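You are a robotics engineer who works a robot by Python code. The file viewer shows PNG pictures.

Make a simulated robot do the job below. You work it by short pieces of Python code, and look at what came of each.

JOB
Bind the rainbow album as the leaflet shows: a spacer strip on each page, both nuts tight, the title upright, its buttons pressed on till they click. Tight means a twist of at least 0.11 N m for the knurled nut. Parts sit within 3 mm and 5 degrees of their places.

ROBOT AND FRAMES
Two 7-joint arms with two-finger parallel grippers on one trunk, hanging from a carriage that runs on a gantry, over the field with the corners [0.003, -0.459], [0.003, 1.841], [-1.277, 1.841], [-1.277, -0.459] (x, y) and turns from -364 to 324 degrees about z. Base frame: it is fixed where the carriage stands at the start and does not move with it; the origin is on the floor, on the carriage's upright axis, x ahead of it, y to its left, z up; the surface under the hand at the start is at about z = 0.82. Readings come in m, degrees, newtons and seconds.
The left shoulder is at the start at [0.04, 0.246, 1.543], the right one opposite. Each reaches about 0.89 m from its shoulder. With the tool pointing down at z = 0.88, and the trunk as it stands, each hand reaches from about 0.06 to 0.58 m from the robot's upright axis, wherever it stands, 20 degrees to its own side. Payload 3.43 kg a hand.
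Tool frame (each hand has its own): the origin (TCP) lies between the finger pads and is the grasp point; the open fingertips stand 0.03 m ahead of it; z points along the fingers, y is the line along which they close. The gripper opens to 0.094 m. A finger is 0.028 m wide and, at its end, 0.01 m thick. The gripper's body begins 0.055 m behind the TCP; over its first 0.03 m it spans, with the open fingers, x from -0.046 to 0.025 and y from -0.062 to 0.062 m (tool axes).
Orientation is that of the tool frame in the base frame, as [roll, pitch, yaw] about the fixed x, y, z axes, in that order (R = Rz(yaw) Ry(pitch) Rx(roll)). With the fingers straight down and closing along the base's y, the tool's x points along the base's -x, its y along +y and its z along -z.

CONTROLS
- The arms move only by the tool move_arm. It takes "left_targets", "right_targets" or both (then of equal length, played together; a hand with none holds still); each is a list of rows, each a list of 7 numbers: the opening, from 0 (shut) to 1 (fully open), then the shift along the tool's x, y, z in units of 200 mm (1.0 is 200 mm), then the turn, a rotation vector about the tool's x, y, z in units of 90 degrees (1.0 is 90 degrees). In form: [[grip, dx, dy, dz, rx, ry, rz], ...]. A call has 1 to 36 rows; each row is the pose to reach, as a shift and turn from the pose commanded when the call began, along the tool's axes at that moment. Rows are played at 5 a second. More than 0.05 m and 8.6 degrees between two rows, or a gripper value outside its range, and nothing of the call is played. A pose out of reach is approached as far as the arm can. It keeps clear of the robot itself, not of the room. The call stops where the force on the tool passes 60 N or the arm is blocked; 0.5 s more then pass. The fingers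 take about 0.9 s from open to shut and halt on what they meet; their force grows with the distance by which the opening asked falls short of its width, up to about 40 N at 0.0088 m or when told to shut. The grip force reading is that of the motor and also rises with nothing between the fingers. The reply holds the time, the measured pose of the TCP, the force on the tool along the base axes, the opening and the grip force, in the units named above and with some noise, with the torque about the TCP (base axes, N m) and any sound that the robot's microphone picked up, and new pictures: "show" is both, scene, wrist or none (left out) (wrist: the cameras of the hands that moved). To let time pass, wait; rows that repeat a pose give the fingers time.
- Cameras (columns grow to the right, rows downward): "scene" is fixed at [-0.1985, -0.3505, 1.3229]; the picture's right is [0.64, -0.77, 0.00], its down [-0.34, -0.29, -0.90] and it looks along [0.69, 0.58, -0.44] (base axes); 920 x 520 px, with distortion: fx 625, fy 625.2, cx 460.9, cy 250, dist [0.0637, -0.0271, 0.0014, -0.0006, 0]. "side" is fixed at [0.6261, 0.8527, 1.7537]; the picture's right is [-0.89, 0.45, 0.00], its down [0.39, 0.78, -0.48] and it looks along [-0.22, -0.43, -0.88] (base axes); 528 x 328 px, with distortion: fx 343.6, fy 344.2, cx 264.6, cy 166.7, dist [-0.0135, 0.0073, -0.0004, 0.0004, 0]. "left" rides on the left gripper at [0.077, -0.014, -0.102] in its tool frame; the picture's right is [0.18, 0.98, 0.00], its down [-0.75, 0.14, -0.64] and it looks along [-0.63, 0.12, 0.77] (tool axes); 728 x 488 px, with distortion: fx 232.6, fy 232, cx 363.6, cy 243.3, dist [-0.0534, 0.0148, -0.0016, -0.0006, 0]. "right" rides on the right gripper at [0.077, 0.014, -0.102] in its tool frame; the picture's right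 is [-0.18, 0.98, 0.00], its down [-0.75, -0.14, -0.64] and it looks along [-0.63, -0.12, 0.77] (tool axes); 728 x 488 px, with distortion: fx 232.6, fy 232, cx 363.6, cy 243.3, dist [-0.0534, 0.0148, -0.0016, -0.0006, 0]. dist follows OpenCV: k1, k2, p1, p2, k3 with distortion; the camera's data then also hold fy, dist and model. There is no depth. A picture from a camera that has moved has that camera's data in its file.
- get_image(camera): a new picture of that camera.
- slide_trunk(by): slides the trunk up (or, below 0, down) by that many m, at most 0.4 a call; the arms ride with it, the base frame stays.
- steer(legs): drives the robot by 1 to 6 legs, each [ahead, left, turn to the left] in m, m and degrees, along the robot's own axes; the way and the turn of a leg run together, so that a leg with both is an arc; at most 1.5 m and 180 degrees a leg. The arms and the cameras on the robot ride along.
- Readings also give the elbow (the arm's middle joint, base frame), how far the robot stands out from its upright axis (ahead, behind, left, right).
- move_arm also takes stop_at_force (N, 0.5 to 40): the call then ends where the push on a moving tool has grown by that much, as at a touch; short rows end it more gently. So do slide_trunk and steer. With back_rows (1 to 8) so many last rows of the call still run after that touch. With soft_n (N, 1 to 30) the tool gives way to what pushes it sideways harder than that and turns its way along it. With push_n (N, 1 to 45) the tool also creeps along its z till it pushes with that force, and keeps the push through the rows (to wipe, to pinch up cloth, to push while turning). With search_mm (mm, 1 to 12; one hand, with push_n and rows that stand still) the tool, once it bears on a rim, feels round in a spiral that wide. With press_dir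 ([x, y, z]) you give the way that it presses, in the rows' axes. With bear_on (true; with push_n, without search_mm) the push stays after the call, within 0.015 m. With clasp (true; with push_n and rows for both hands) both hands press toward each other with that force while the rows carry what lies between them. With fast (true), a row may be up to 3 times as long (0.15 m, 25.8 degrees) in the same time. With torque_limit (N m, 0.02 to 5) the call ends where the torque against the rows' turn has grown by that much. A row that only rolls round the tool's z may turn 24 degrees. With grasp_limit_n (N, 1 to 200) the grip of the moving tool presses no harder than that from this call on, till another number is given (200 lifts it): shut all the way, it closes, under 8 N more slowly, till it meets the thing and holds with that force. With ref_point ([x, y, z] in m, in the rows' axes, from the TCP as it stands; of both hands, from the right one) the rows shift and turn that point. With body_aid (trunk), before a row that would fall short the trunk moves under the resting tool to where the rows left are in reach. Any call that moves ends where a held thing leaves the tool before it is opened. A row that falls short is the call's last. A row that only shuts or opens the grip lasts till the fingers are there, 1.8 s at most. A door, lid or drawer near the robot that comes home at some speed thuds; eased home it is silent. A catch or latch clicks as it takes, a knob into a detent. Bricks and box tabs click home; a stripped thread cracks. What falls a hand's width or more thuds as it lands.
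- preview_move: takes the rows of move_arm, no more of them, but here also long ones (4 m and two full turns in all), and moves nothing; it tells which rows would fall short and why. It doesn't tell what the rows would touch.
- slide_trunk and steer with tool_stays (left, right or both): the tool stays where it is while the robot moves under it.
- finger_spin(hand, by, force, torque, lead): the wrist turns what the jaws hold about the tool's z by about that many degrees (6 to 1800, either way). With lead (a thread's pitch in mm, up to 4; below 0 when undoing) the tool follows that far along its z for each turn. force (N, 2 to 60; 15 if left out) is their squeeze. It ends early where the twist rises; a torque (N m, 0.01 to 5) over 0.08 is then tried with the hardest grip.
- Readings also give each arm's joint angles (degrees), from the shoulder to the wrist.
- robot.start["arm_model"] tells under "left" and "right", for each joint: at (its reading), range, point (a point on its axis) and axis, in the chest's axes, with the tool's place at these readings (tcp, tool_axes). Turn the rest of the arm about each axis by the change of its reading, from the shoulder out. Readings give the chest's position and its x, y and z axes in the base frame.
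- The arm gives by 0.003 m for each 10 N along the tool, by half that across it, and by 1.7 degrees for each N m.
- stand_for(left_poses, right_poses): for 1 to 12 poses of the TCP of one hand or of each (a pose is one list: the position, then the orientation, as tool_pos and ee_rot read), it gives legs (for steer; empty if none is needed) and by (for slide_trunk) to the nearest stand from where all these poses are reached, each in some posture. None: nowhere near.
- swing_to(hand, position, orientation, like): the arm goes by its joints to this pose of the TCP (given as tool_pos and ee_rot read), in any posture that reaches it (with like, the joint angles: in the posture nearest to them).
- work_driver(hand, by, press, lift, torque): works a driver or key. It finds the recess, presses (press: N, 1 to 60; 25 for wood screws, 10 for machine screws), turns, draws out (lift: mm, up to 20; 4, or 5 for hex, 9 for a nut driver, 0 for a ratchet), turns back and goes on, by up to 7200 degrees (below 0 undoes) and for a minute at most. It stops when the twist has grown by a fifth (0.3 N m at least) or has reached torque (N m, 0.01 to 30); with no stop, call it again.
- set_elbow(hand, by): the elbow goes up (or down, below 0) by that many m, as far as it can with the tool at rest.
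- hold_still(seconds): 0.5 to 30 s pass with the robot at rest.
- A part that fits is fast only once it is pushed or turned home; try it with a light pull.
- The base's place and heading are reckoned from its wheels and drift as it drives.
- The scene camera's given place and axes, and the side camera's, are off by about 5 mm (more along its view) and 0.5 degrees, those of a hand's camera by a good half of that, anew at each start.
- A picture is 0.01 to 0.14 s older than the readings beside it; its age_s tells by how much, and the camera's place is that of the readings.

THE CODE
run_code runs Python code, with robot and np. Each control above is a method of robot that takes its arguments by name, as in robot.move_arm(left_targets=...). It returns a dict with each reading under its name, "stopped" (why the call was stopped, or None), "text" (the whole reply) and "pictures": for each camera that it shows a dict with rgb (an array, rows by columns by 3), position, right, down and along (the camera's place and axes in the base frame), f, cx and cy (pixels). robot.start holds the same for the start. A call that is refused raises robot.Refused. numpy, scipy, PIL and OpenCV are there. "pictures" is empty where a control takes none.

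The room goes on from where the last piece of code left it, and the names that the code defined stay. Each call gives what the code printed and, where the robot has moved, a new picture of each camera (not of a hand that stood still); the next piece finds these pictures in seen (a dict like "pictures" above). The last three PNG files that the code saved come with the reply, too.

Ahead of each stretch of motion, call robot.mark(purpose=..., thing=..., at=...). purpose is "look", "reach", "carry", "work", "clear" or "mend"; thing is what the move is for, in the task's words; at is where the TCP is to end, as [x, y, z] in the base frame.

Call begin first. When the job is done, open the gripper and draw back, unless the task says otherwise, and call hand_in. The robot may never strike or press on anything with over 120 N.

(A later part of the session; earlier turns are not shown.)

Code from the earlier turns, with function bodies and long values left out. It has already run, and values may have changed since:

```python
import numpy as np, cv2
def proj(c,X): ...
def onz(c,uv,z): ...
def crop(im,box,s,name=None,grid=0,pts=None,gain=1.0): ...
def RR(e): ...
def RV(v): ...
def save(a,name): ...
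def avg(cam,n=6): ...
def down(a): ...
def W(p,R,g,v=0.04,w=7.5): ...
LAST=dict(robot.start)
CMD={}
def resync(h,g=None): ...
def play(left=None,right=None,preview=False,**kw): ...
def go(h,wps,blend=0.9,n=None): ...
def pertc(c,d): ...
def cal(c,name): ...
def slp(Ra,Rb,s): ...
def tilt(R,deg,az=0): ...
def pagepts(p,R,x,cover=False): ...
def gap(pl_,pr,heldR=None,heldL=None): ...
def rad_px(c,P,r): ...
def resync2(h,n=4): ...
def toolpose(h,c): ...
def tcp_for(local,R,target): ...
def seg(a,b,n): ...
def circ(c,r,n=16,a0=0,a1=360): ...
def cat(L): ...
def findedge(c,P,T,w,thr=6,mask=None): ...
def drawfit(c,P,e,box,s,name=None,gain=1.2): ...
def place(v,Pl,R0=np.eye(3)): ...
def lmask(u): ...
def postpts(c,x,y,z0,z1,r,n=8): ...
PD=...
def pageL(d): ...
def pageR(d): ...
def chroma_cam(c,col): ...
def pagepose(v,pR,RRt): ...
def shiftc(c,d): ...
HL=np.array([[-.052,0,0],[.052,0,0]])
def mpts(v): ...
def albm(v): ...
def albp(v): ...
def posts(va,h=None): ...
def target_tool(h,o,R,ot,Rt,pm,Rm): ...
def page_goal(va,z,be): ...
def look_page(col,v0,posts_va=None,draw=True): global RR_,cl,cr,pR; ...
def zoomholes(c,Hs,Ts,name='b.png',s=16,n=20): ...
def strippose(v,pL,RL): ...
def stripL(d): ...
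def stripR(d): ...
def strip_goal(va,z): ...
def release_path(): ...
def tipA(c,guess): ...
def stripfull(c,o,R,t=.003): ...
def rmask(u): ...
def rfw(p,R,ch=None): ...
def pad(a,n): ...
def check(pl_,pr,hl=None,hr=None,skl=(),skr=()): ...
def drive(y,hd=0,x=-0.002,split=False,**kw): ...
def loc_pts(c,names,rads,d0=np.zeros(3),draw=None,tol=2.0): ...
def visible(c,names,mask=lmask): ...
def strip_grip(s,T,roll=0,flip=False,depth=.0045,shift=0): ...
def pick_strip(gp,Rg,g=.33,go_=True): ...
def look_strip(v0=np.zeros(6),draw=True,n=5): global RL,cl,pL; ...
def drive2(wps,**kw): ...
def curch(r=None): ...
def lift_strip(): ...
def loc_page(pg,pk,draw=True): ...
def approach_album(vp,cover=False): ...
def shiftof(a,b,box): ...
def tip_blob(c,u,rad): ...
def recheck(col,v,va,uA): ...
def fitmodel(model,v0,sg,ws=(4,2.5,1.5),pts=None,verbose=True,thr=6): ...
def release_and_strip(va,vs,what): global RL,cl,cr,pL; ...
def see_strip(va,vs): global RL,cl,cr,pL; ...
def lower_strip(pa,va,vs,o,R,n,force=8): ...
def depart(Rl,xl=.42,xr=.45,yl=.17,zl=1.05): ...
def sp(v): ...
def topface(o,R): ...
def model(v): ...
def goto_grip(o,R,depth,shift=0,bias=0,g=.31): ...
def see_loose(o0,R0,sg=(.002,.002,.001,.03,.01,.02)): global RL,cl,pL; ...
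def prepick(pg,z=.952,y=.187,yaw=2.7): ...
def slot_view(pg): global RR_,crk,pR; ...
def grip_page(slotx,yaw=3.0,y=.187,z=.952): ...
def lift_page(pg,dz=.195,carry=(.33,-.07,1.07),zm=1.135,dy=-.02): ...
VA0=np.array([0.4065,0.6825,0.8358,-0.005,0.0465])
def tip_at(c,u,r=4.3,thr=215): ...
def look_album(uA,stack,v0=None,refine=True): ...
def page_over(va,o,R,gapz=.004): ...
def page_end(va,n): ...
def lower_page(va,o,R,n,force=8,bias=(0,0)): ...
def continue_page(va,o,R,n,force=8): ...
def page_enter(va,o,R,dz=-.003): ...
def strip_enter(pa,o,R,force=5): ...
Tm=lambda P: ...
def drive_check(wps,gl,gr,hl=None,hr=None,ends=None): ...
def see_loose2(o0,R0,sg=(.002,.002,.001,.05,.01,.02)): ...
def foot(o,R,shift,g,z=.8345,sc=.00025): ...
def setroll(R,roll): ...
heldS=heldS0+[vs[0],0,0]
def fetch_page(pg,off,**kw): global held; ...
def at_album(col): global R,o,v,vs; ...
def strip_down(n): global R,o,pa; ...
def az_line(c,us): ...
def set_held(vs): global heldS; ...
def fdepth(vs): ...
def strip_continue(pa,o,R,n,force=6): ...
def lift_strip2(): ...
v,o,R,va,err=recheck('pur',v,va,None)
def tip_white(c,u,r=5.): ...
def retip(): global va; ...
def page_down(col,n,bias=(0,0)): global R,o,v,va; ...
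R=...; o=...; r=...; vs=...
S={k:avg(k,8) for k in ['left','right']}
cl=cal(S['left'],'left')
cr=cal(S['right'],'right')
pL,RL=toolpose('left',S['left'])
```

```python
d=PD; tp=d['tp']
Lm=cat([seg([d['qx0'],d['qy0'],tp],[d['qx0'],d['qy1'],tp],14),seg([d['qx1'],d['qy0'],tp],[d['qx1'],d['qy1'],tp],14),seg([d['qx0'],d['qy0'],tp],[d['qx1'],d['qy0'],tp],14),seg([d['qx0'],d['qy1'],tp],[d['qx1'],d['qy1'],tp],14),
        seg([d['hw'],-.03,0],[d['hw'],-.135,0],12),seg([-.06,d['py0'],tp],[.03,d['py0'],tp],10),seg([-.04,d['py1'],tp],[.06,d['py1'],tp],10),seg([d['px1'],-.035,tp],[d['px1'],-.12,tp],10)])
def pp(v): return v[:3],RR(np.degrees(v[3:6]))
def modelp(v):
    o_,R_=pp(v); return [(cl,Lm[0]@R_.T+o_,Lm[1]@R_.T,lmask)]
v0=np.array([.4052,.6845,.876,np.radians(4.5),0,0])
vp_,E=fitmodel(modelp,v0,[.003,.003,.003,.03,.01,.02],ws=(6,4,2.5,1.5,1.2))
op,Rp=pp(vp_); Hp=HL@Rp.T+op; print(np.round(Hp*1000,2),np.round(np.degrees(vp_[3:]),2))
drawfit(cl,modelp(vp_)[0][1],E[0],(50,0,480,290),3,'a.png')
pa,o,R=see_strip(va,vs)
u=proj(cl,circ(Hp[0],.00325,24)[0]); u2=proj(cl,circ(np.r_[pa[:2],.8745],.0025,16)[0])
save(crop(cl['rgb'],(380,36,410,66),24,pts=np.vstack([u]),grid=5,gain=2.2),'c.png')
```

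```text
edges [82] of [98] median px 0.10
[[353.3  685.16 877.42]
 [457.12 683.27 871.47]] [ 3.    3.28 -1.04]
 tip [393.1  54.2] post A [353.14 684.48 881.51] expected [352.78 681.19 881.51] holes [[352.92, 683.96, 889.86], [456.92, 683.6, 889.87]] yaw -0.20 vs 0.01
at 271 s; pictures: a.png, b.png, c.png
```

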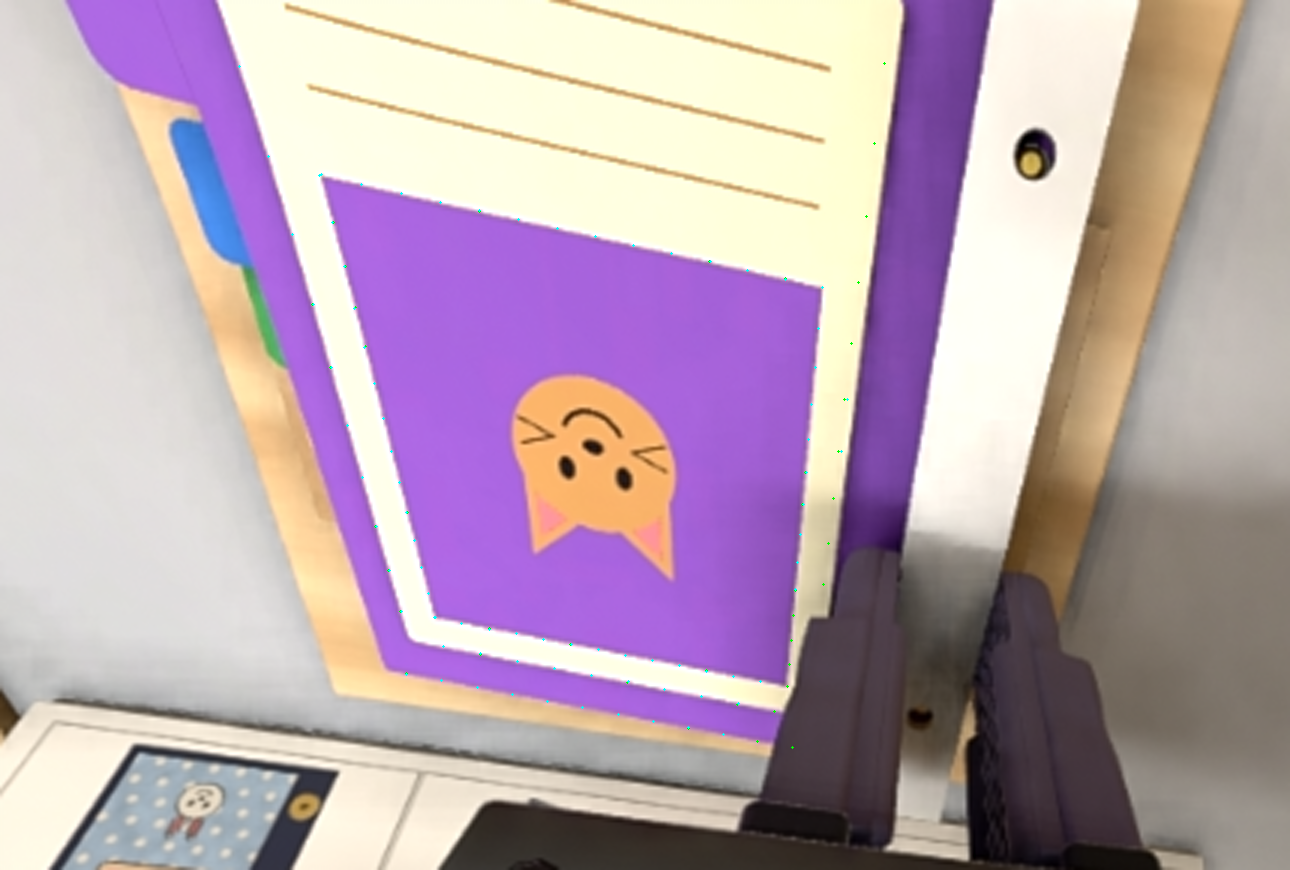

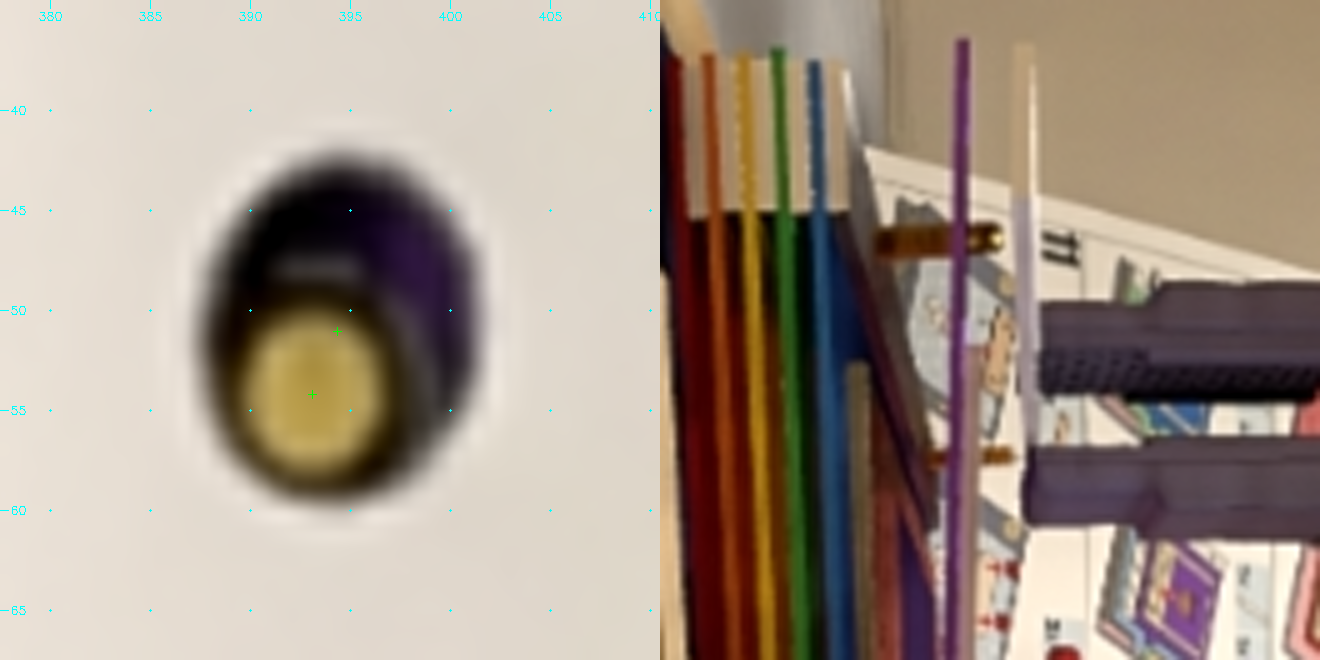

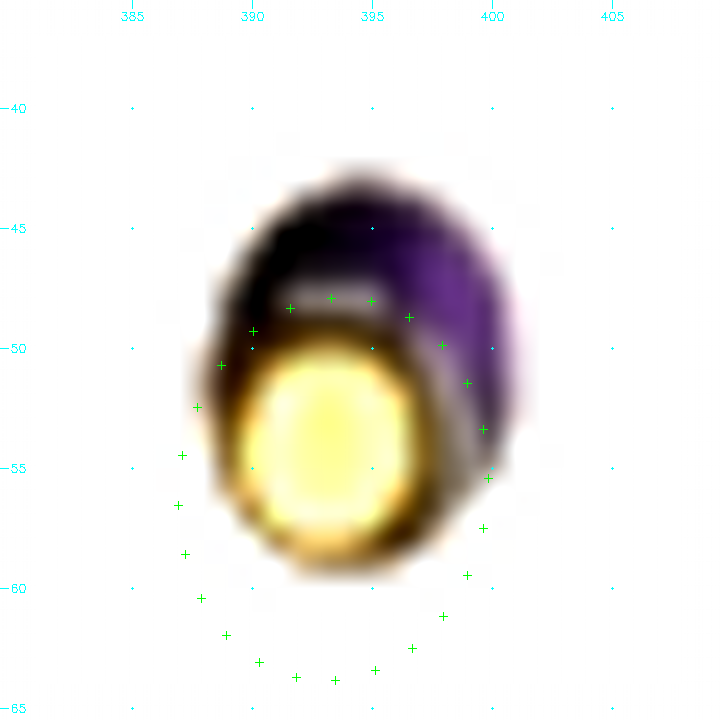

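```python
CORN=np.array([-.082,-.010,0.])
def corner_goal(c,yaw=12):
    Rt=RV([0,0,yaw]); return np.array(c)-Rt@CORN,Rt
edge=op+Rp@[-.070,PD['ys'],0]; print('page edge',edge)
c1=edge+[0,.005,.0008]
w1=target_tool('left',o,R,*corner_goal([c1[0],c1[1],o[2]]),pL,RL); w2=target_tool('left',o,R,*corner_goal(c1),pL,RL)
path=go('left',[W(*w1,0,v=.015,w=4),W(*w2,0,v=.006)],blend=.35)
print([np.round((heldS@R_.T+p_)[:,2].min(),4) for p_,R_,g_ in path],[np.round((heldS@R_.T+p_)[:,1].min(),4) for p_,R_,g_ in path])
if check(path,None,heldS):
    robot.mark(purpose='mend',thing='purple page hanging on the thread step: nudge it off',at=w2[0].tolist())
    r=play(left=path)
    S={k:avg(k,6) for k in ['left','right']}; cl=cal(S['left'],'left'); cr=cal(S['right'],'right'); pL,RL=toolpose('left',S['left']); o,R=strippose(vs,pL,RL)
    save(crop(cr['rgb'],(310,5,390,120),9,gain=1.6),'b.png')
```

```text
page edge [0.3355 0.6953 0.879 ]
[np.float64(0.8857), np.float64(0.8857), np.float64(0.8857), np.float64(0.8838), np.float64(0.8783), np.float64(0.8757)] [np.float64(0.6782), np.float64(0.6858), np.float64(0.6935), np.float64(0.6985), np.float64(0.6989), np.float64(0.6989)]
left     6 err 0@0 lim 18@0 arm 126leaf@5 body 89leaf@5 fin 40album@5 held 37album@5 [59, 24, -96, 71, -64, -15, 146] [0.31 0.94 1.3 ]
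gap 96 every row is in reach
t 272.6 stopped=None base [-0.0027, 0.5819, -0.6] chest z 1.4748
 left pos [440.9, 731.9, 906.5] rot [-179.4, -6.4, -167.9] F [-0.5, 0.1, -0.2] M [-0.01, -0.02, -0.01] open 0.0189 grip 15.5 q [61, 24, -100, 71, -63, -12, 148] dev [-0.8, -1.0, 1.5] [0.1, 0.3, -0.1]
  left joints allow a turn about the tool's z of: [340.0, -30.0]
at 273 s; pictures: scene, left, side, b.png
```

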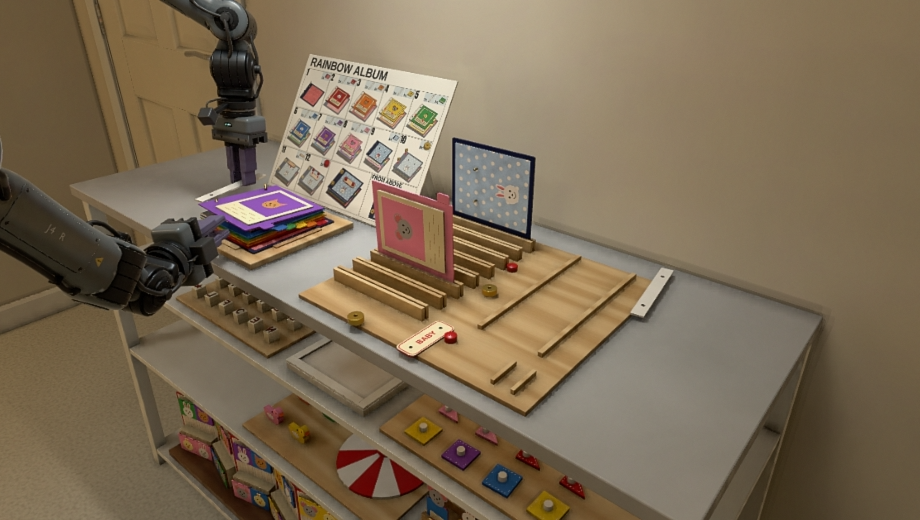

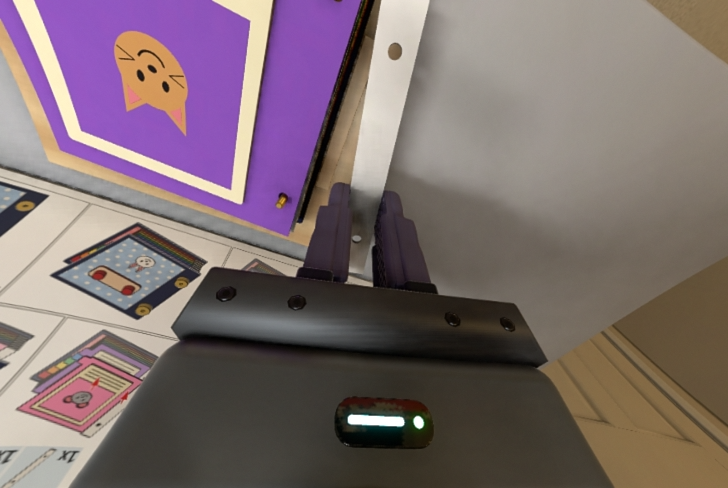

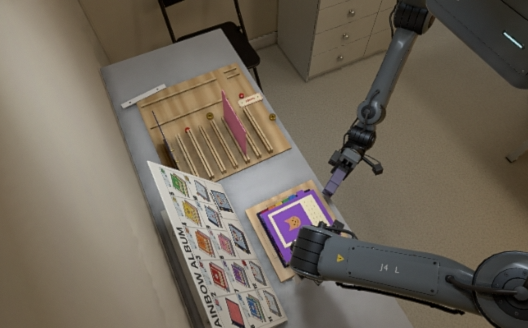

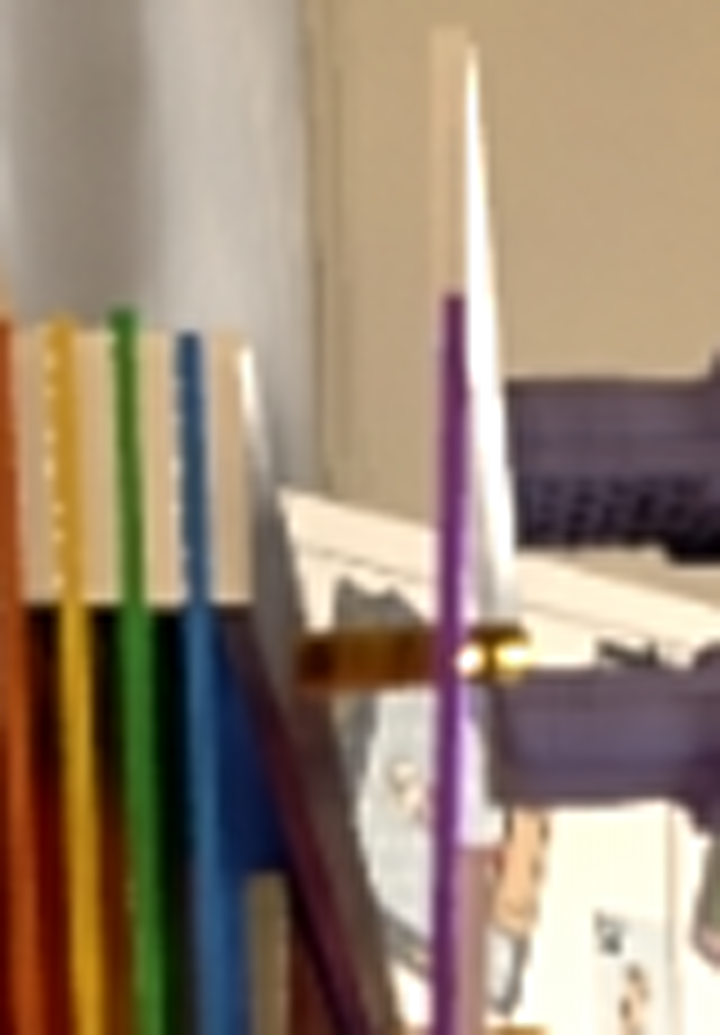

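```python
Lm=cat([seg([d['qx1'],d['qy0'],tp],[d['qx1'],d['qy1'],tp],14),seg([d['qx0'],d['qy0'],tp],[d['qx1'],d['qy0'],tp],14),seg([0,d['qy1'],tp],[d['qx1'],d['qy1'],tp],10),
        seg([d['hw'],0,0],[d['hw'],-.135,0],14),seg([-.04,d['ys'],0],[.075,d['ys'],0],20),seg([d['px1'],-.035,tp],[d['px1'],-.12,tp],10),seg([d['qx0'],-.035,tp],[d['qx0'],-.06,tp],6)])
vp2,E=fitmodel(modelp,vp_,[.003,.003,.001,.005,.005,.005],ws=(5,3,2,1.5,1.2)); op,Rp=pp(vp2); print(np.round((HL@Rp.T+op)*1000,2))
drawfit(cl,modelp(vp2)[0][1],E[0],(50,0,480,290),3,'a.png')
c0=o+R@CORN; gapy=(Rp.T@(c0-op))[1]-PD['ys']; print('corner',c0,'gap',gapy)
if 0<gapy<.008:
    p,Rc=CMD['left']['p'],CMD['left']['R']
    r=play(left=go('left',[W(p+[0,-(gapy+.0016),0],Rc,0,v=.0012)],blend=.2),stop_at_force=2.5)
    if r['stopped']: resync('left')
    cr=cal(avg('right',4),'right'); save(crop(cr['rgb'],(310,5,390,120),9,gain=1.6),'b.png')
```

```text
edges [84] of [88] median px 0.09
[[353.88 682.92 876.5 ]
 [457.65 680.78 869.97]]
corner [0.3358 0.6977 0.8794] gap 0.004652202948892157
t 274.2 stopped=None base [-0.0027, 0.5819, -0.6] chest z 1.4748
 left pos [442.2, 725.0, 904.8] rot [-179.4, -6.4, -167.9] F [0.7, -0.3, -0.1] M [0.0, 0.01, -0.02] open 0.0189 grip 14.9 q [61, 23, -100, 70, -63, -12, 148] dev [0.5, -1.6, -0.2] [0.1, 0.3, -0.1]
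  left joints allow a turn about the tool's z of: [340.0, -30.0]
at 274 s; pictures: scene, left, side, a.png, b.png
```

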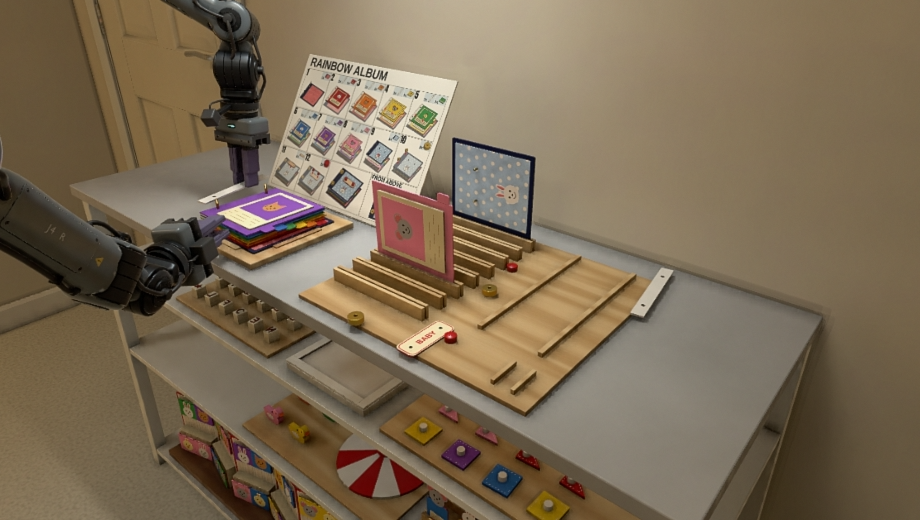

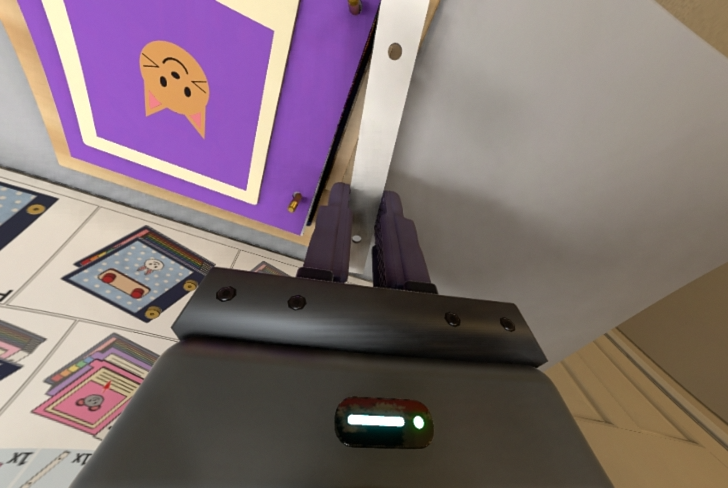

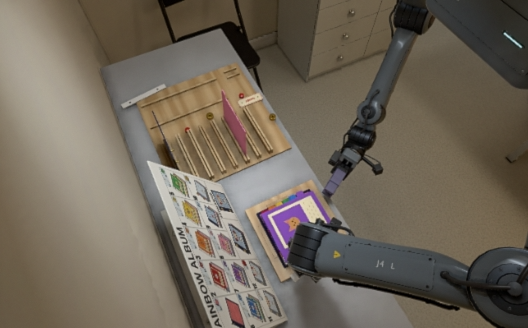

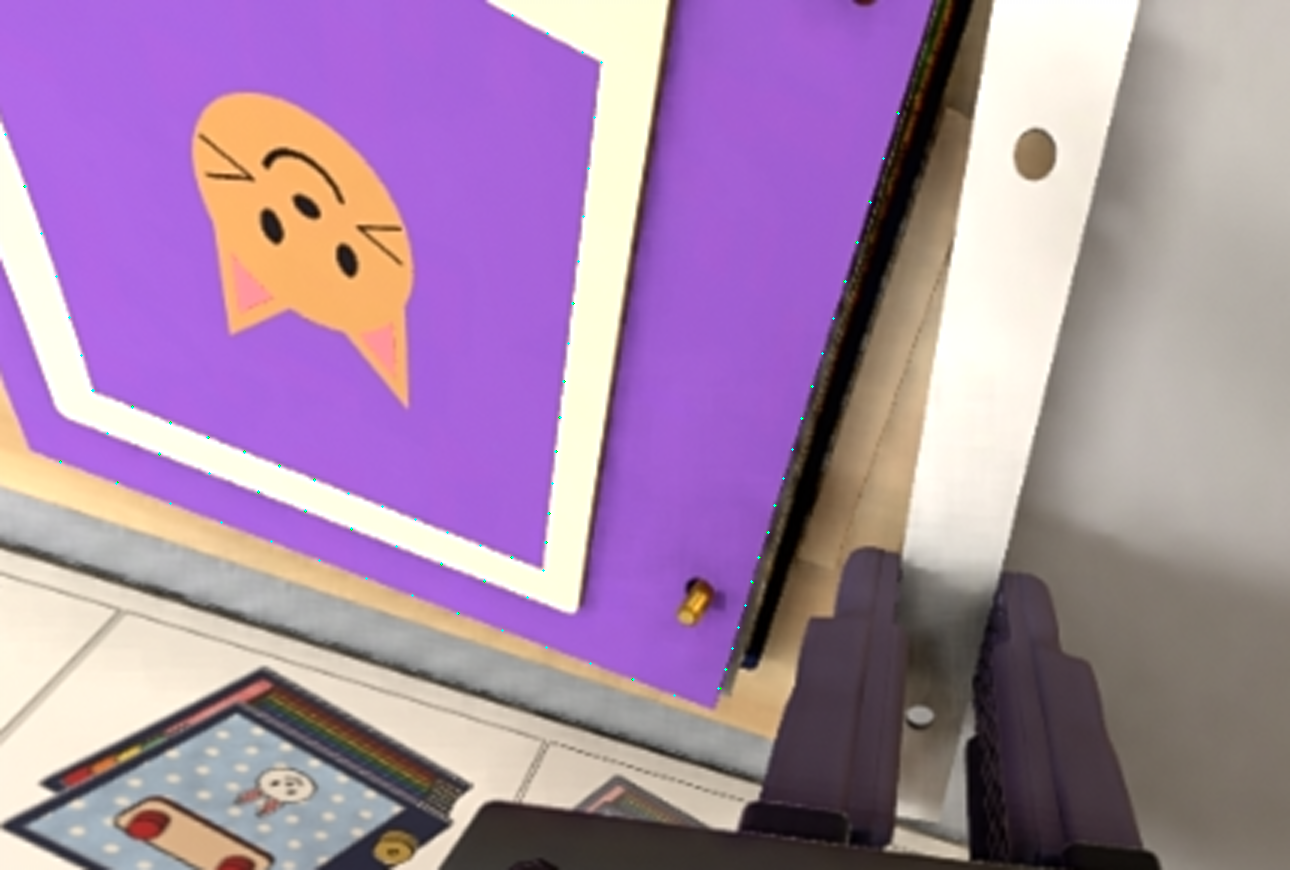

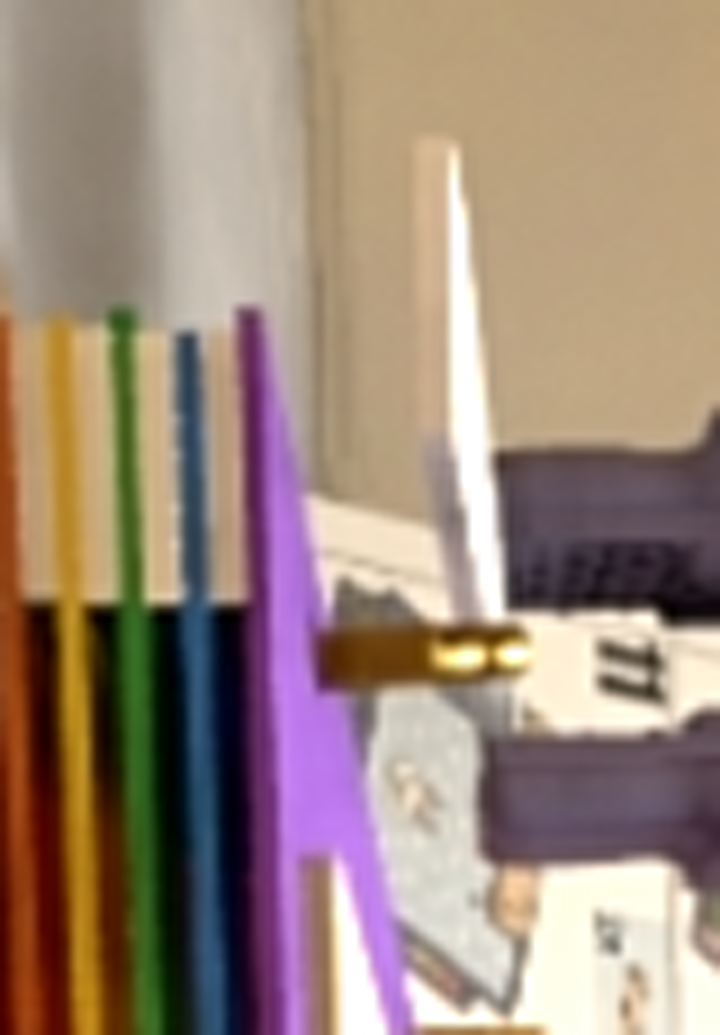

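```python
c=avg('left',3); pL,RL=toolpose('left',c); o,R=strippose(vs,pL,RL); tipz=va[2]+va[4]
p1,R1=target_tool('left',o,R,*strip_goal(va+[0,.001,0,0,0],tipz+.0065),pL,RL); p,Rc=CMD['left']['p'],CMD['left']['R']
robot.mark(purpose='carry',thing='spacer strip onto the purple page',at=(p1+[0,0,-.02]).tolist())
path=go('left',[W(np.r_[p[:2],p1[2]+.002],Rc,0,v=.01),W(p1+[0,0,.002],R1,0,v=.015,w=4),W(p1,R1,0,v=.003)],blend=.3)
print([np.round((heldS@R_.T+p_)[:,2].min(),4) for p_,R_,g_ in path],[np.round((heldS@R_.T+p_)[:,1].min(),4) for p_,R_,g_ in path])
r=play(left=path); vs_=look_strip(vs,draw=False); pa,o,R=see_strip(va,vs)
```

```text
[np.float64(0.8826), np.float64(0.887), np.float64(0.8869), np.float64(0.8867), np.float64(0.8858), np.float64(0.8845)] [np.float64(0.6925), np.float64(0.6894), np.float64(0.6833), np.float64(0.6773), np.float64(0.6731), np.float64(0.6726)]
t 275.7 stopped=None base [-0.0027, 0.5819, -0.6] chest z 1.4748
 left pos [434.2, 683.8, 914.8] rot [-179.0, -6.0, -180.0] F [0.4, -0.8, 0.6] M [-0.03, -0.02, 0.0] open 0.0189 grip 15.1 q [62, 18, -101, 72, -65, -13, 142] dev [0.8, -0.1, 0.3] [0.0, 0.1, -0.1]
  left joints allow a turn about the tool's z of: [340.0, -40.0]
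 edges [55] of [69] median px 0.13
 strip in hand [26.4 -0.6  3.5] [-3.22 -6.28  0.18]
 tip [393.   54.9] post A [353.36 683.27 881.51] expected [352.78 681.19 881.51] holes [[352.82, 682.91, 889.39], [456.82, 682.83, 889.5]] yaw -0.04 vs 0.01
at 276 s; pictures: scene, left, side, b.png
```

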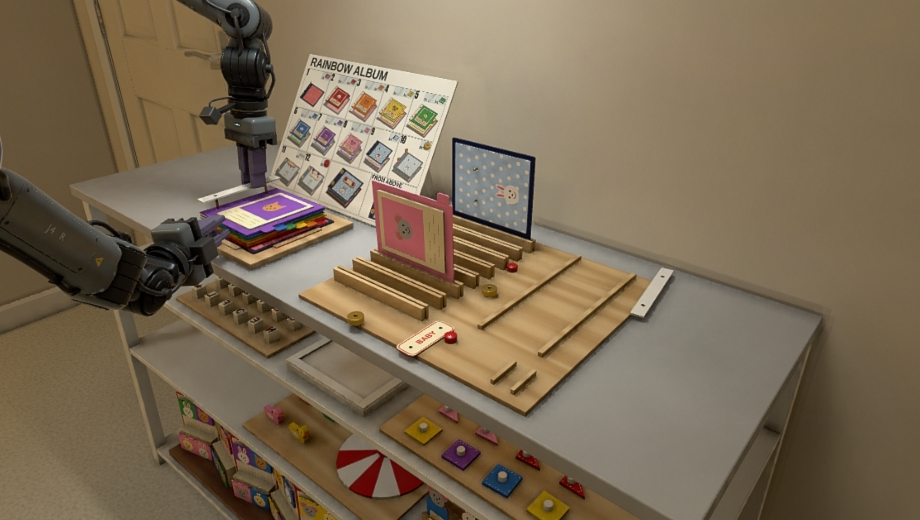

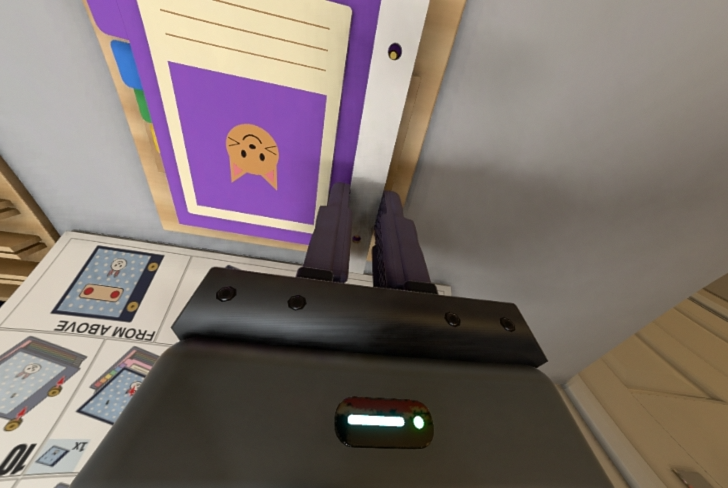

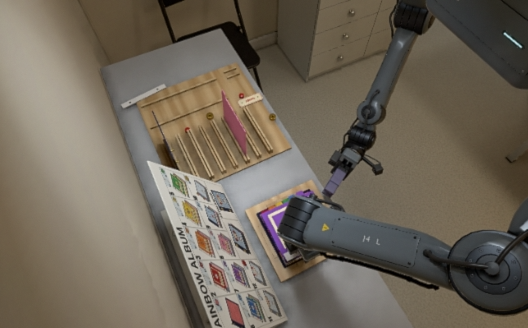

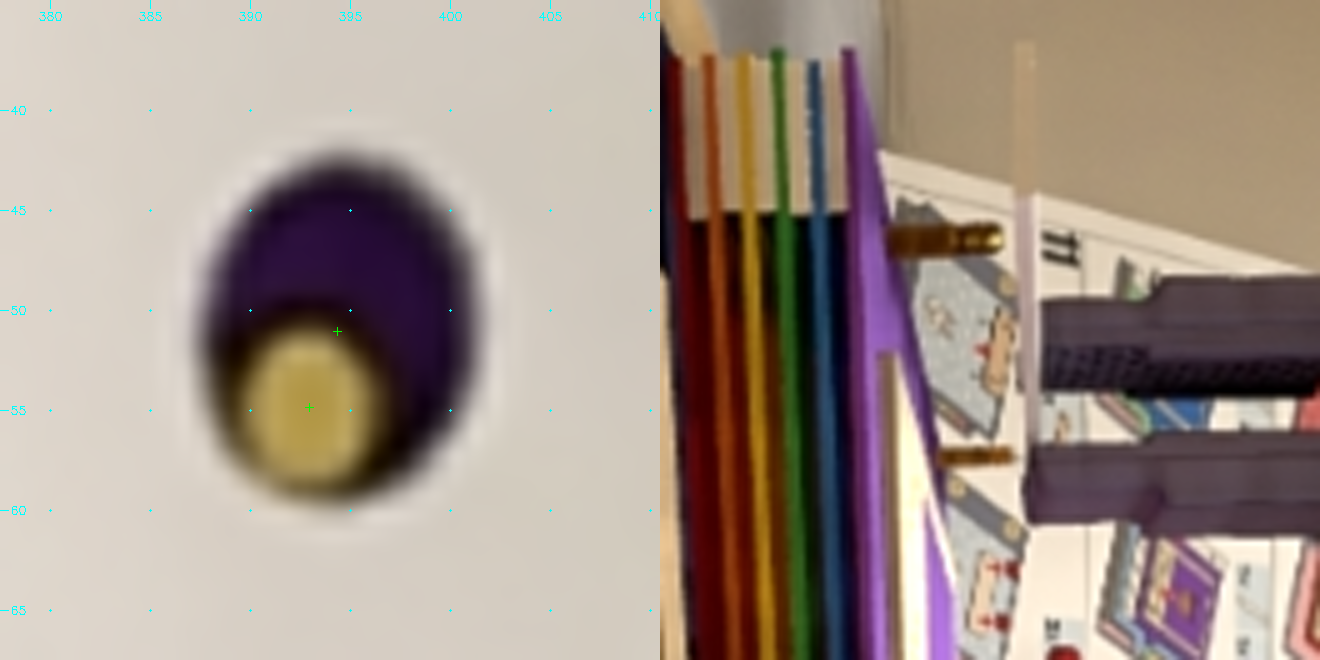

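```python
va[3]=np.radians(-.12)
r=strip_down(5)
cr=cal(avg('right',4),'right'); save(crop(cr['rgb'],(300,25,400,140),8,gain=1.6),'c.png')
```

```text
t 277.2 stopped=None base [-0.0027, 0.5819, -0.6] chest z 1.4748
 left pos [434.6, 683.2, 906.5] rot [-178.8, -6.1, -179.9] F [-0.5, -0.5, -0.3] M [0.01, 0.02, -0.01] open 0.0189 grip 15.3 q [61, 17, -102, 69, -64, -13, 141] dev [0.6, -0.8, 0.5] [-0.6, 0.2, 0.1]
  left joints allow a turn about the tool's z of: [340.0, -210.0]
 tip [396.3  48.6] post A [353.36 682.83 881.51] expected [352.78 681.31 881.51] holes [[353.87, 682.54, 877.8], [457.87, 682.71, 877.89]] yaw 0.10 vs -0.12
t 278.5 stopped=None base [-0.0027, 0.5819, -0.6] chest z 1.4749
 left pos [434.3, 683.6, 898.8] rot [-179.7, -6.0, 180.0] F [0.4, 0.3, -0.2] M [0.03, 0.05, -0.02] open 0.0189 grip 15.2 q [61, 16, -104, 68, -63, -13, 142] dev [0.8, -0.2, 0.7] [-0.0, 0.0, 0.1]
  left joints allow a turn about the tool's z of: [340.0, -200.0]
at 279 s; pictures: scene, left, side, b.png, c.png
```

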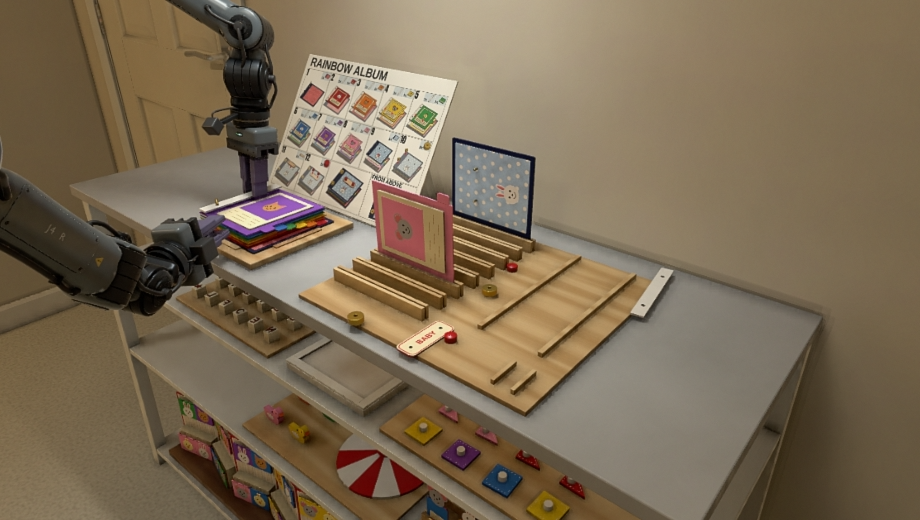

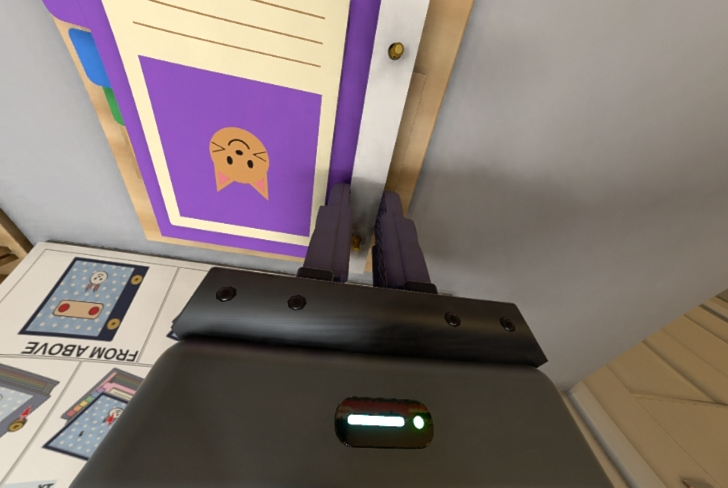

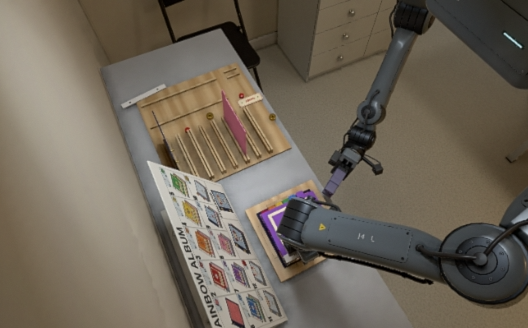

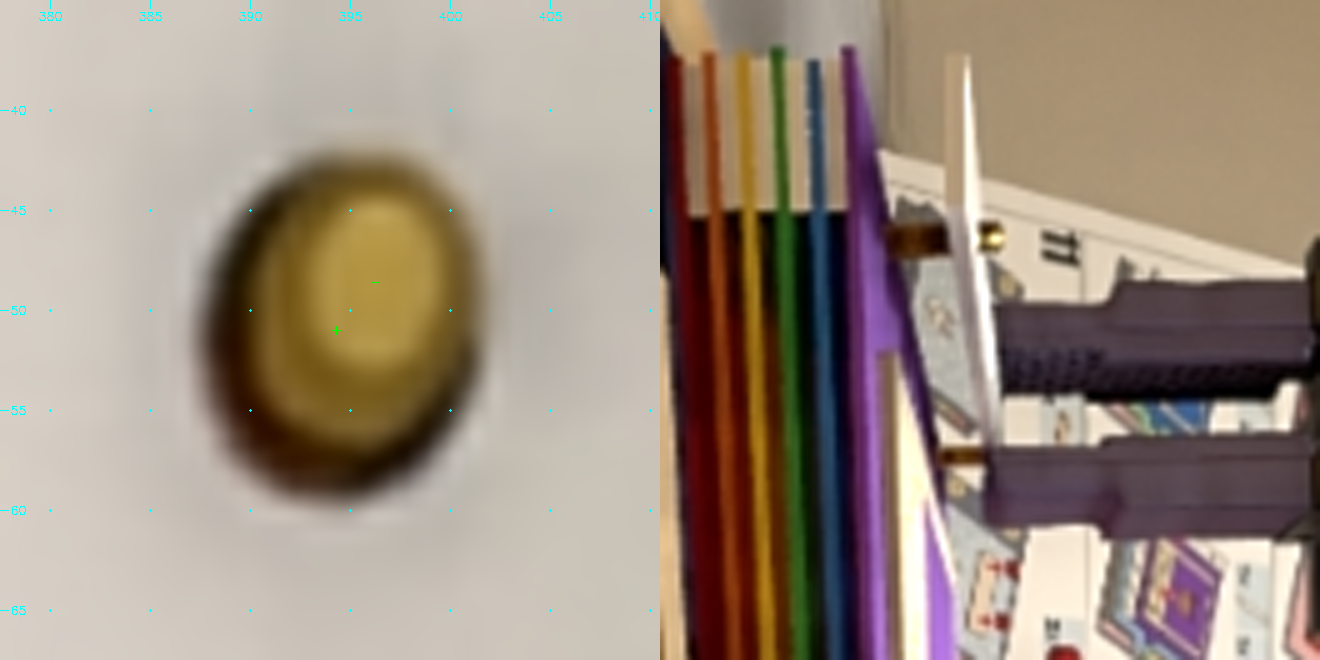

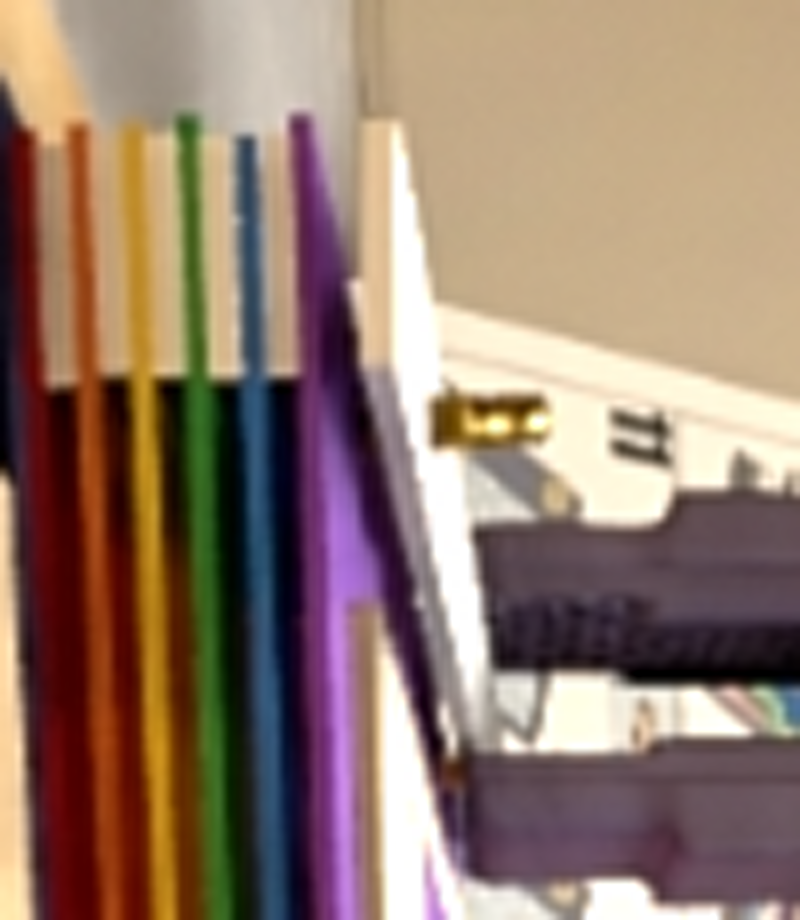

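```python
pl_,pr=depart(Rl=tilt(down(33),10,33),xl=.48,xr=.44,yl=.35,zl=1.065)
ok=check(pl_,pr,skl=('album','board'),skr=('album','board'))
WPS=[(-.024,.03,0),(-.002,-.165,-25)]
dc=drive_check(WPS,.34,.25,ends={'left':pl_[-1][:2],'right':pr[-1][:2]}); print(dc)
if ok and min(d_[0] for d_ in dc.values())>25:
    robot.mark(purpose='clear',thing='spacer strip on the purple page',at=pl_[-1][0].tolist())
    r=play(left=pl_,right=pr); print(LAST['stands out'],LAST['right_elbow'])
    save(np.hstack([crop(robot.get_image(camera='scene')['pictures']['scene']['rgb'],(180,150,360,280),5)]),'b.png')
    if r['stopped'] is None and LAST['stands out'][3]<.63:
        robot.mark(purpose='reach',thing='spacer strip for the pink page',at=[.627,-.049,.857])
        drive2(WPS)
        cl=cal(avg('left',5),'left')
        names=visible(cl,['s7a','s7b']); print(names)
        T,_=loc_pts(cl,names,[.00325]*len(names))
        gp,Rg=strip_grip('s7',T,0,False,depth=0.030)
        o7,R7=see_loose2(gp,Rg@np.diag([1,-1,-1.]))
        save(np.hstack([foot(o7,R7,s,.28,z=.829) for s in (0,-.020)]),'a.png')
```

```text
left     25 err 0@0 lim 15@3 arm 130leaf@0 body 96leaf@0 fin 47table@0 [92, 53, -120, 100, -60, -14, -11] [0.27 1.08 1.47]
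right    16 err 0@0 lim 28@9 arm 124table@0 body 42table@0 fin 50table@0 [7, 61, -33, 106, -34, 12, 38] [0.09 0.05 1.3 ]
gap 123 every row is in reach
{'left': (44, 'pin'), 'right': (58, 'pin')}
t 284.1 stopped=None base [-0.0027, 0.5819, -0.6] chest z 1.4722
 left pos [482.4, 930.3, 1065.0] rot [180.0, -9.7, 32.7] F [-0.4, 0.3, 0.1] M [-0.01, -0.03, -0.01] open 0.0311 grip 0.0 q [94, 52, -123, 100, -59, -12, -11] dev [2.2, -0.6, -0.0] [-0.2, 0.3, -0.1]
 right pos [438.7, 361.0, 1074.7] rot [179.9, 60.2, -115.3] F [1.6, 0.0, 0.9] M [-0.01, 0.0, 0.02] open 0.0234 grip 0.0 q [5, 60, -30, 106, -36, 12, 37] dev [0.2, 0.0, -0.3] [0.2, -0.0, -0.0]
  left joints allow a turn about the tool's z of: [170.0, -190.0]
  right joints allow a turn about the tool's z of: [150.0, -220.0]
[0.547, 0.094, 0.58, 0.613] [0.0825, 0.0499, 1.29]
t 288.8 stopped=None base [-0.0071, -0.1553, -25.3] chest z 1.4730
 left pos [579.9, -43.6, 1064.8] rot [-180.0, -9.7, 7.7] F [0.6, 0.2, 0.3] M [-0.04, -0.02, -0.01] open 0.0311 grip 0.1 q [94, 52, -123, 100, -58, -12, -11] dev [0.0, 0.0, 0.4] [0.0, 0.0, 0.0]
 right pos [300.2, -540.4, 1075.1] rot [179.8, 60.2, -140.3] F [1.0, -1.0, -0.7] M [0.02, -0.01, -0.01] open 0.0234 grip 0.1 q [5, 60, -30, 106, -36, 12, 37] dev [0.0, 0.0, 0.4] [0.0, 0.0, 0.0]
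['s7a', 's7b']
 loc [-12.  -11.8] yaw 0.32 {'s7a': [0.1, -0.2], 's7b': [-0.1, 0.2]}
 edges [18] of [74] median px 0.46
[629.9 -58.6 830.3] [ 0.3 -0.   6.4]
at 289 s; pictures: scene, right, left, side, b.png, a.png
```

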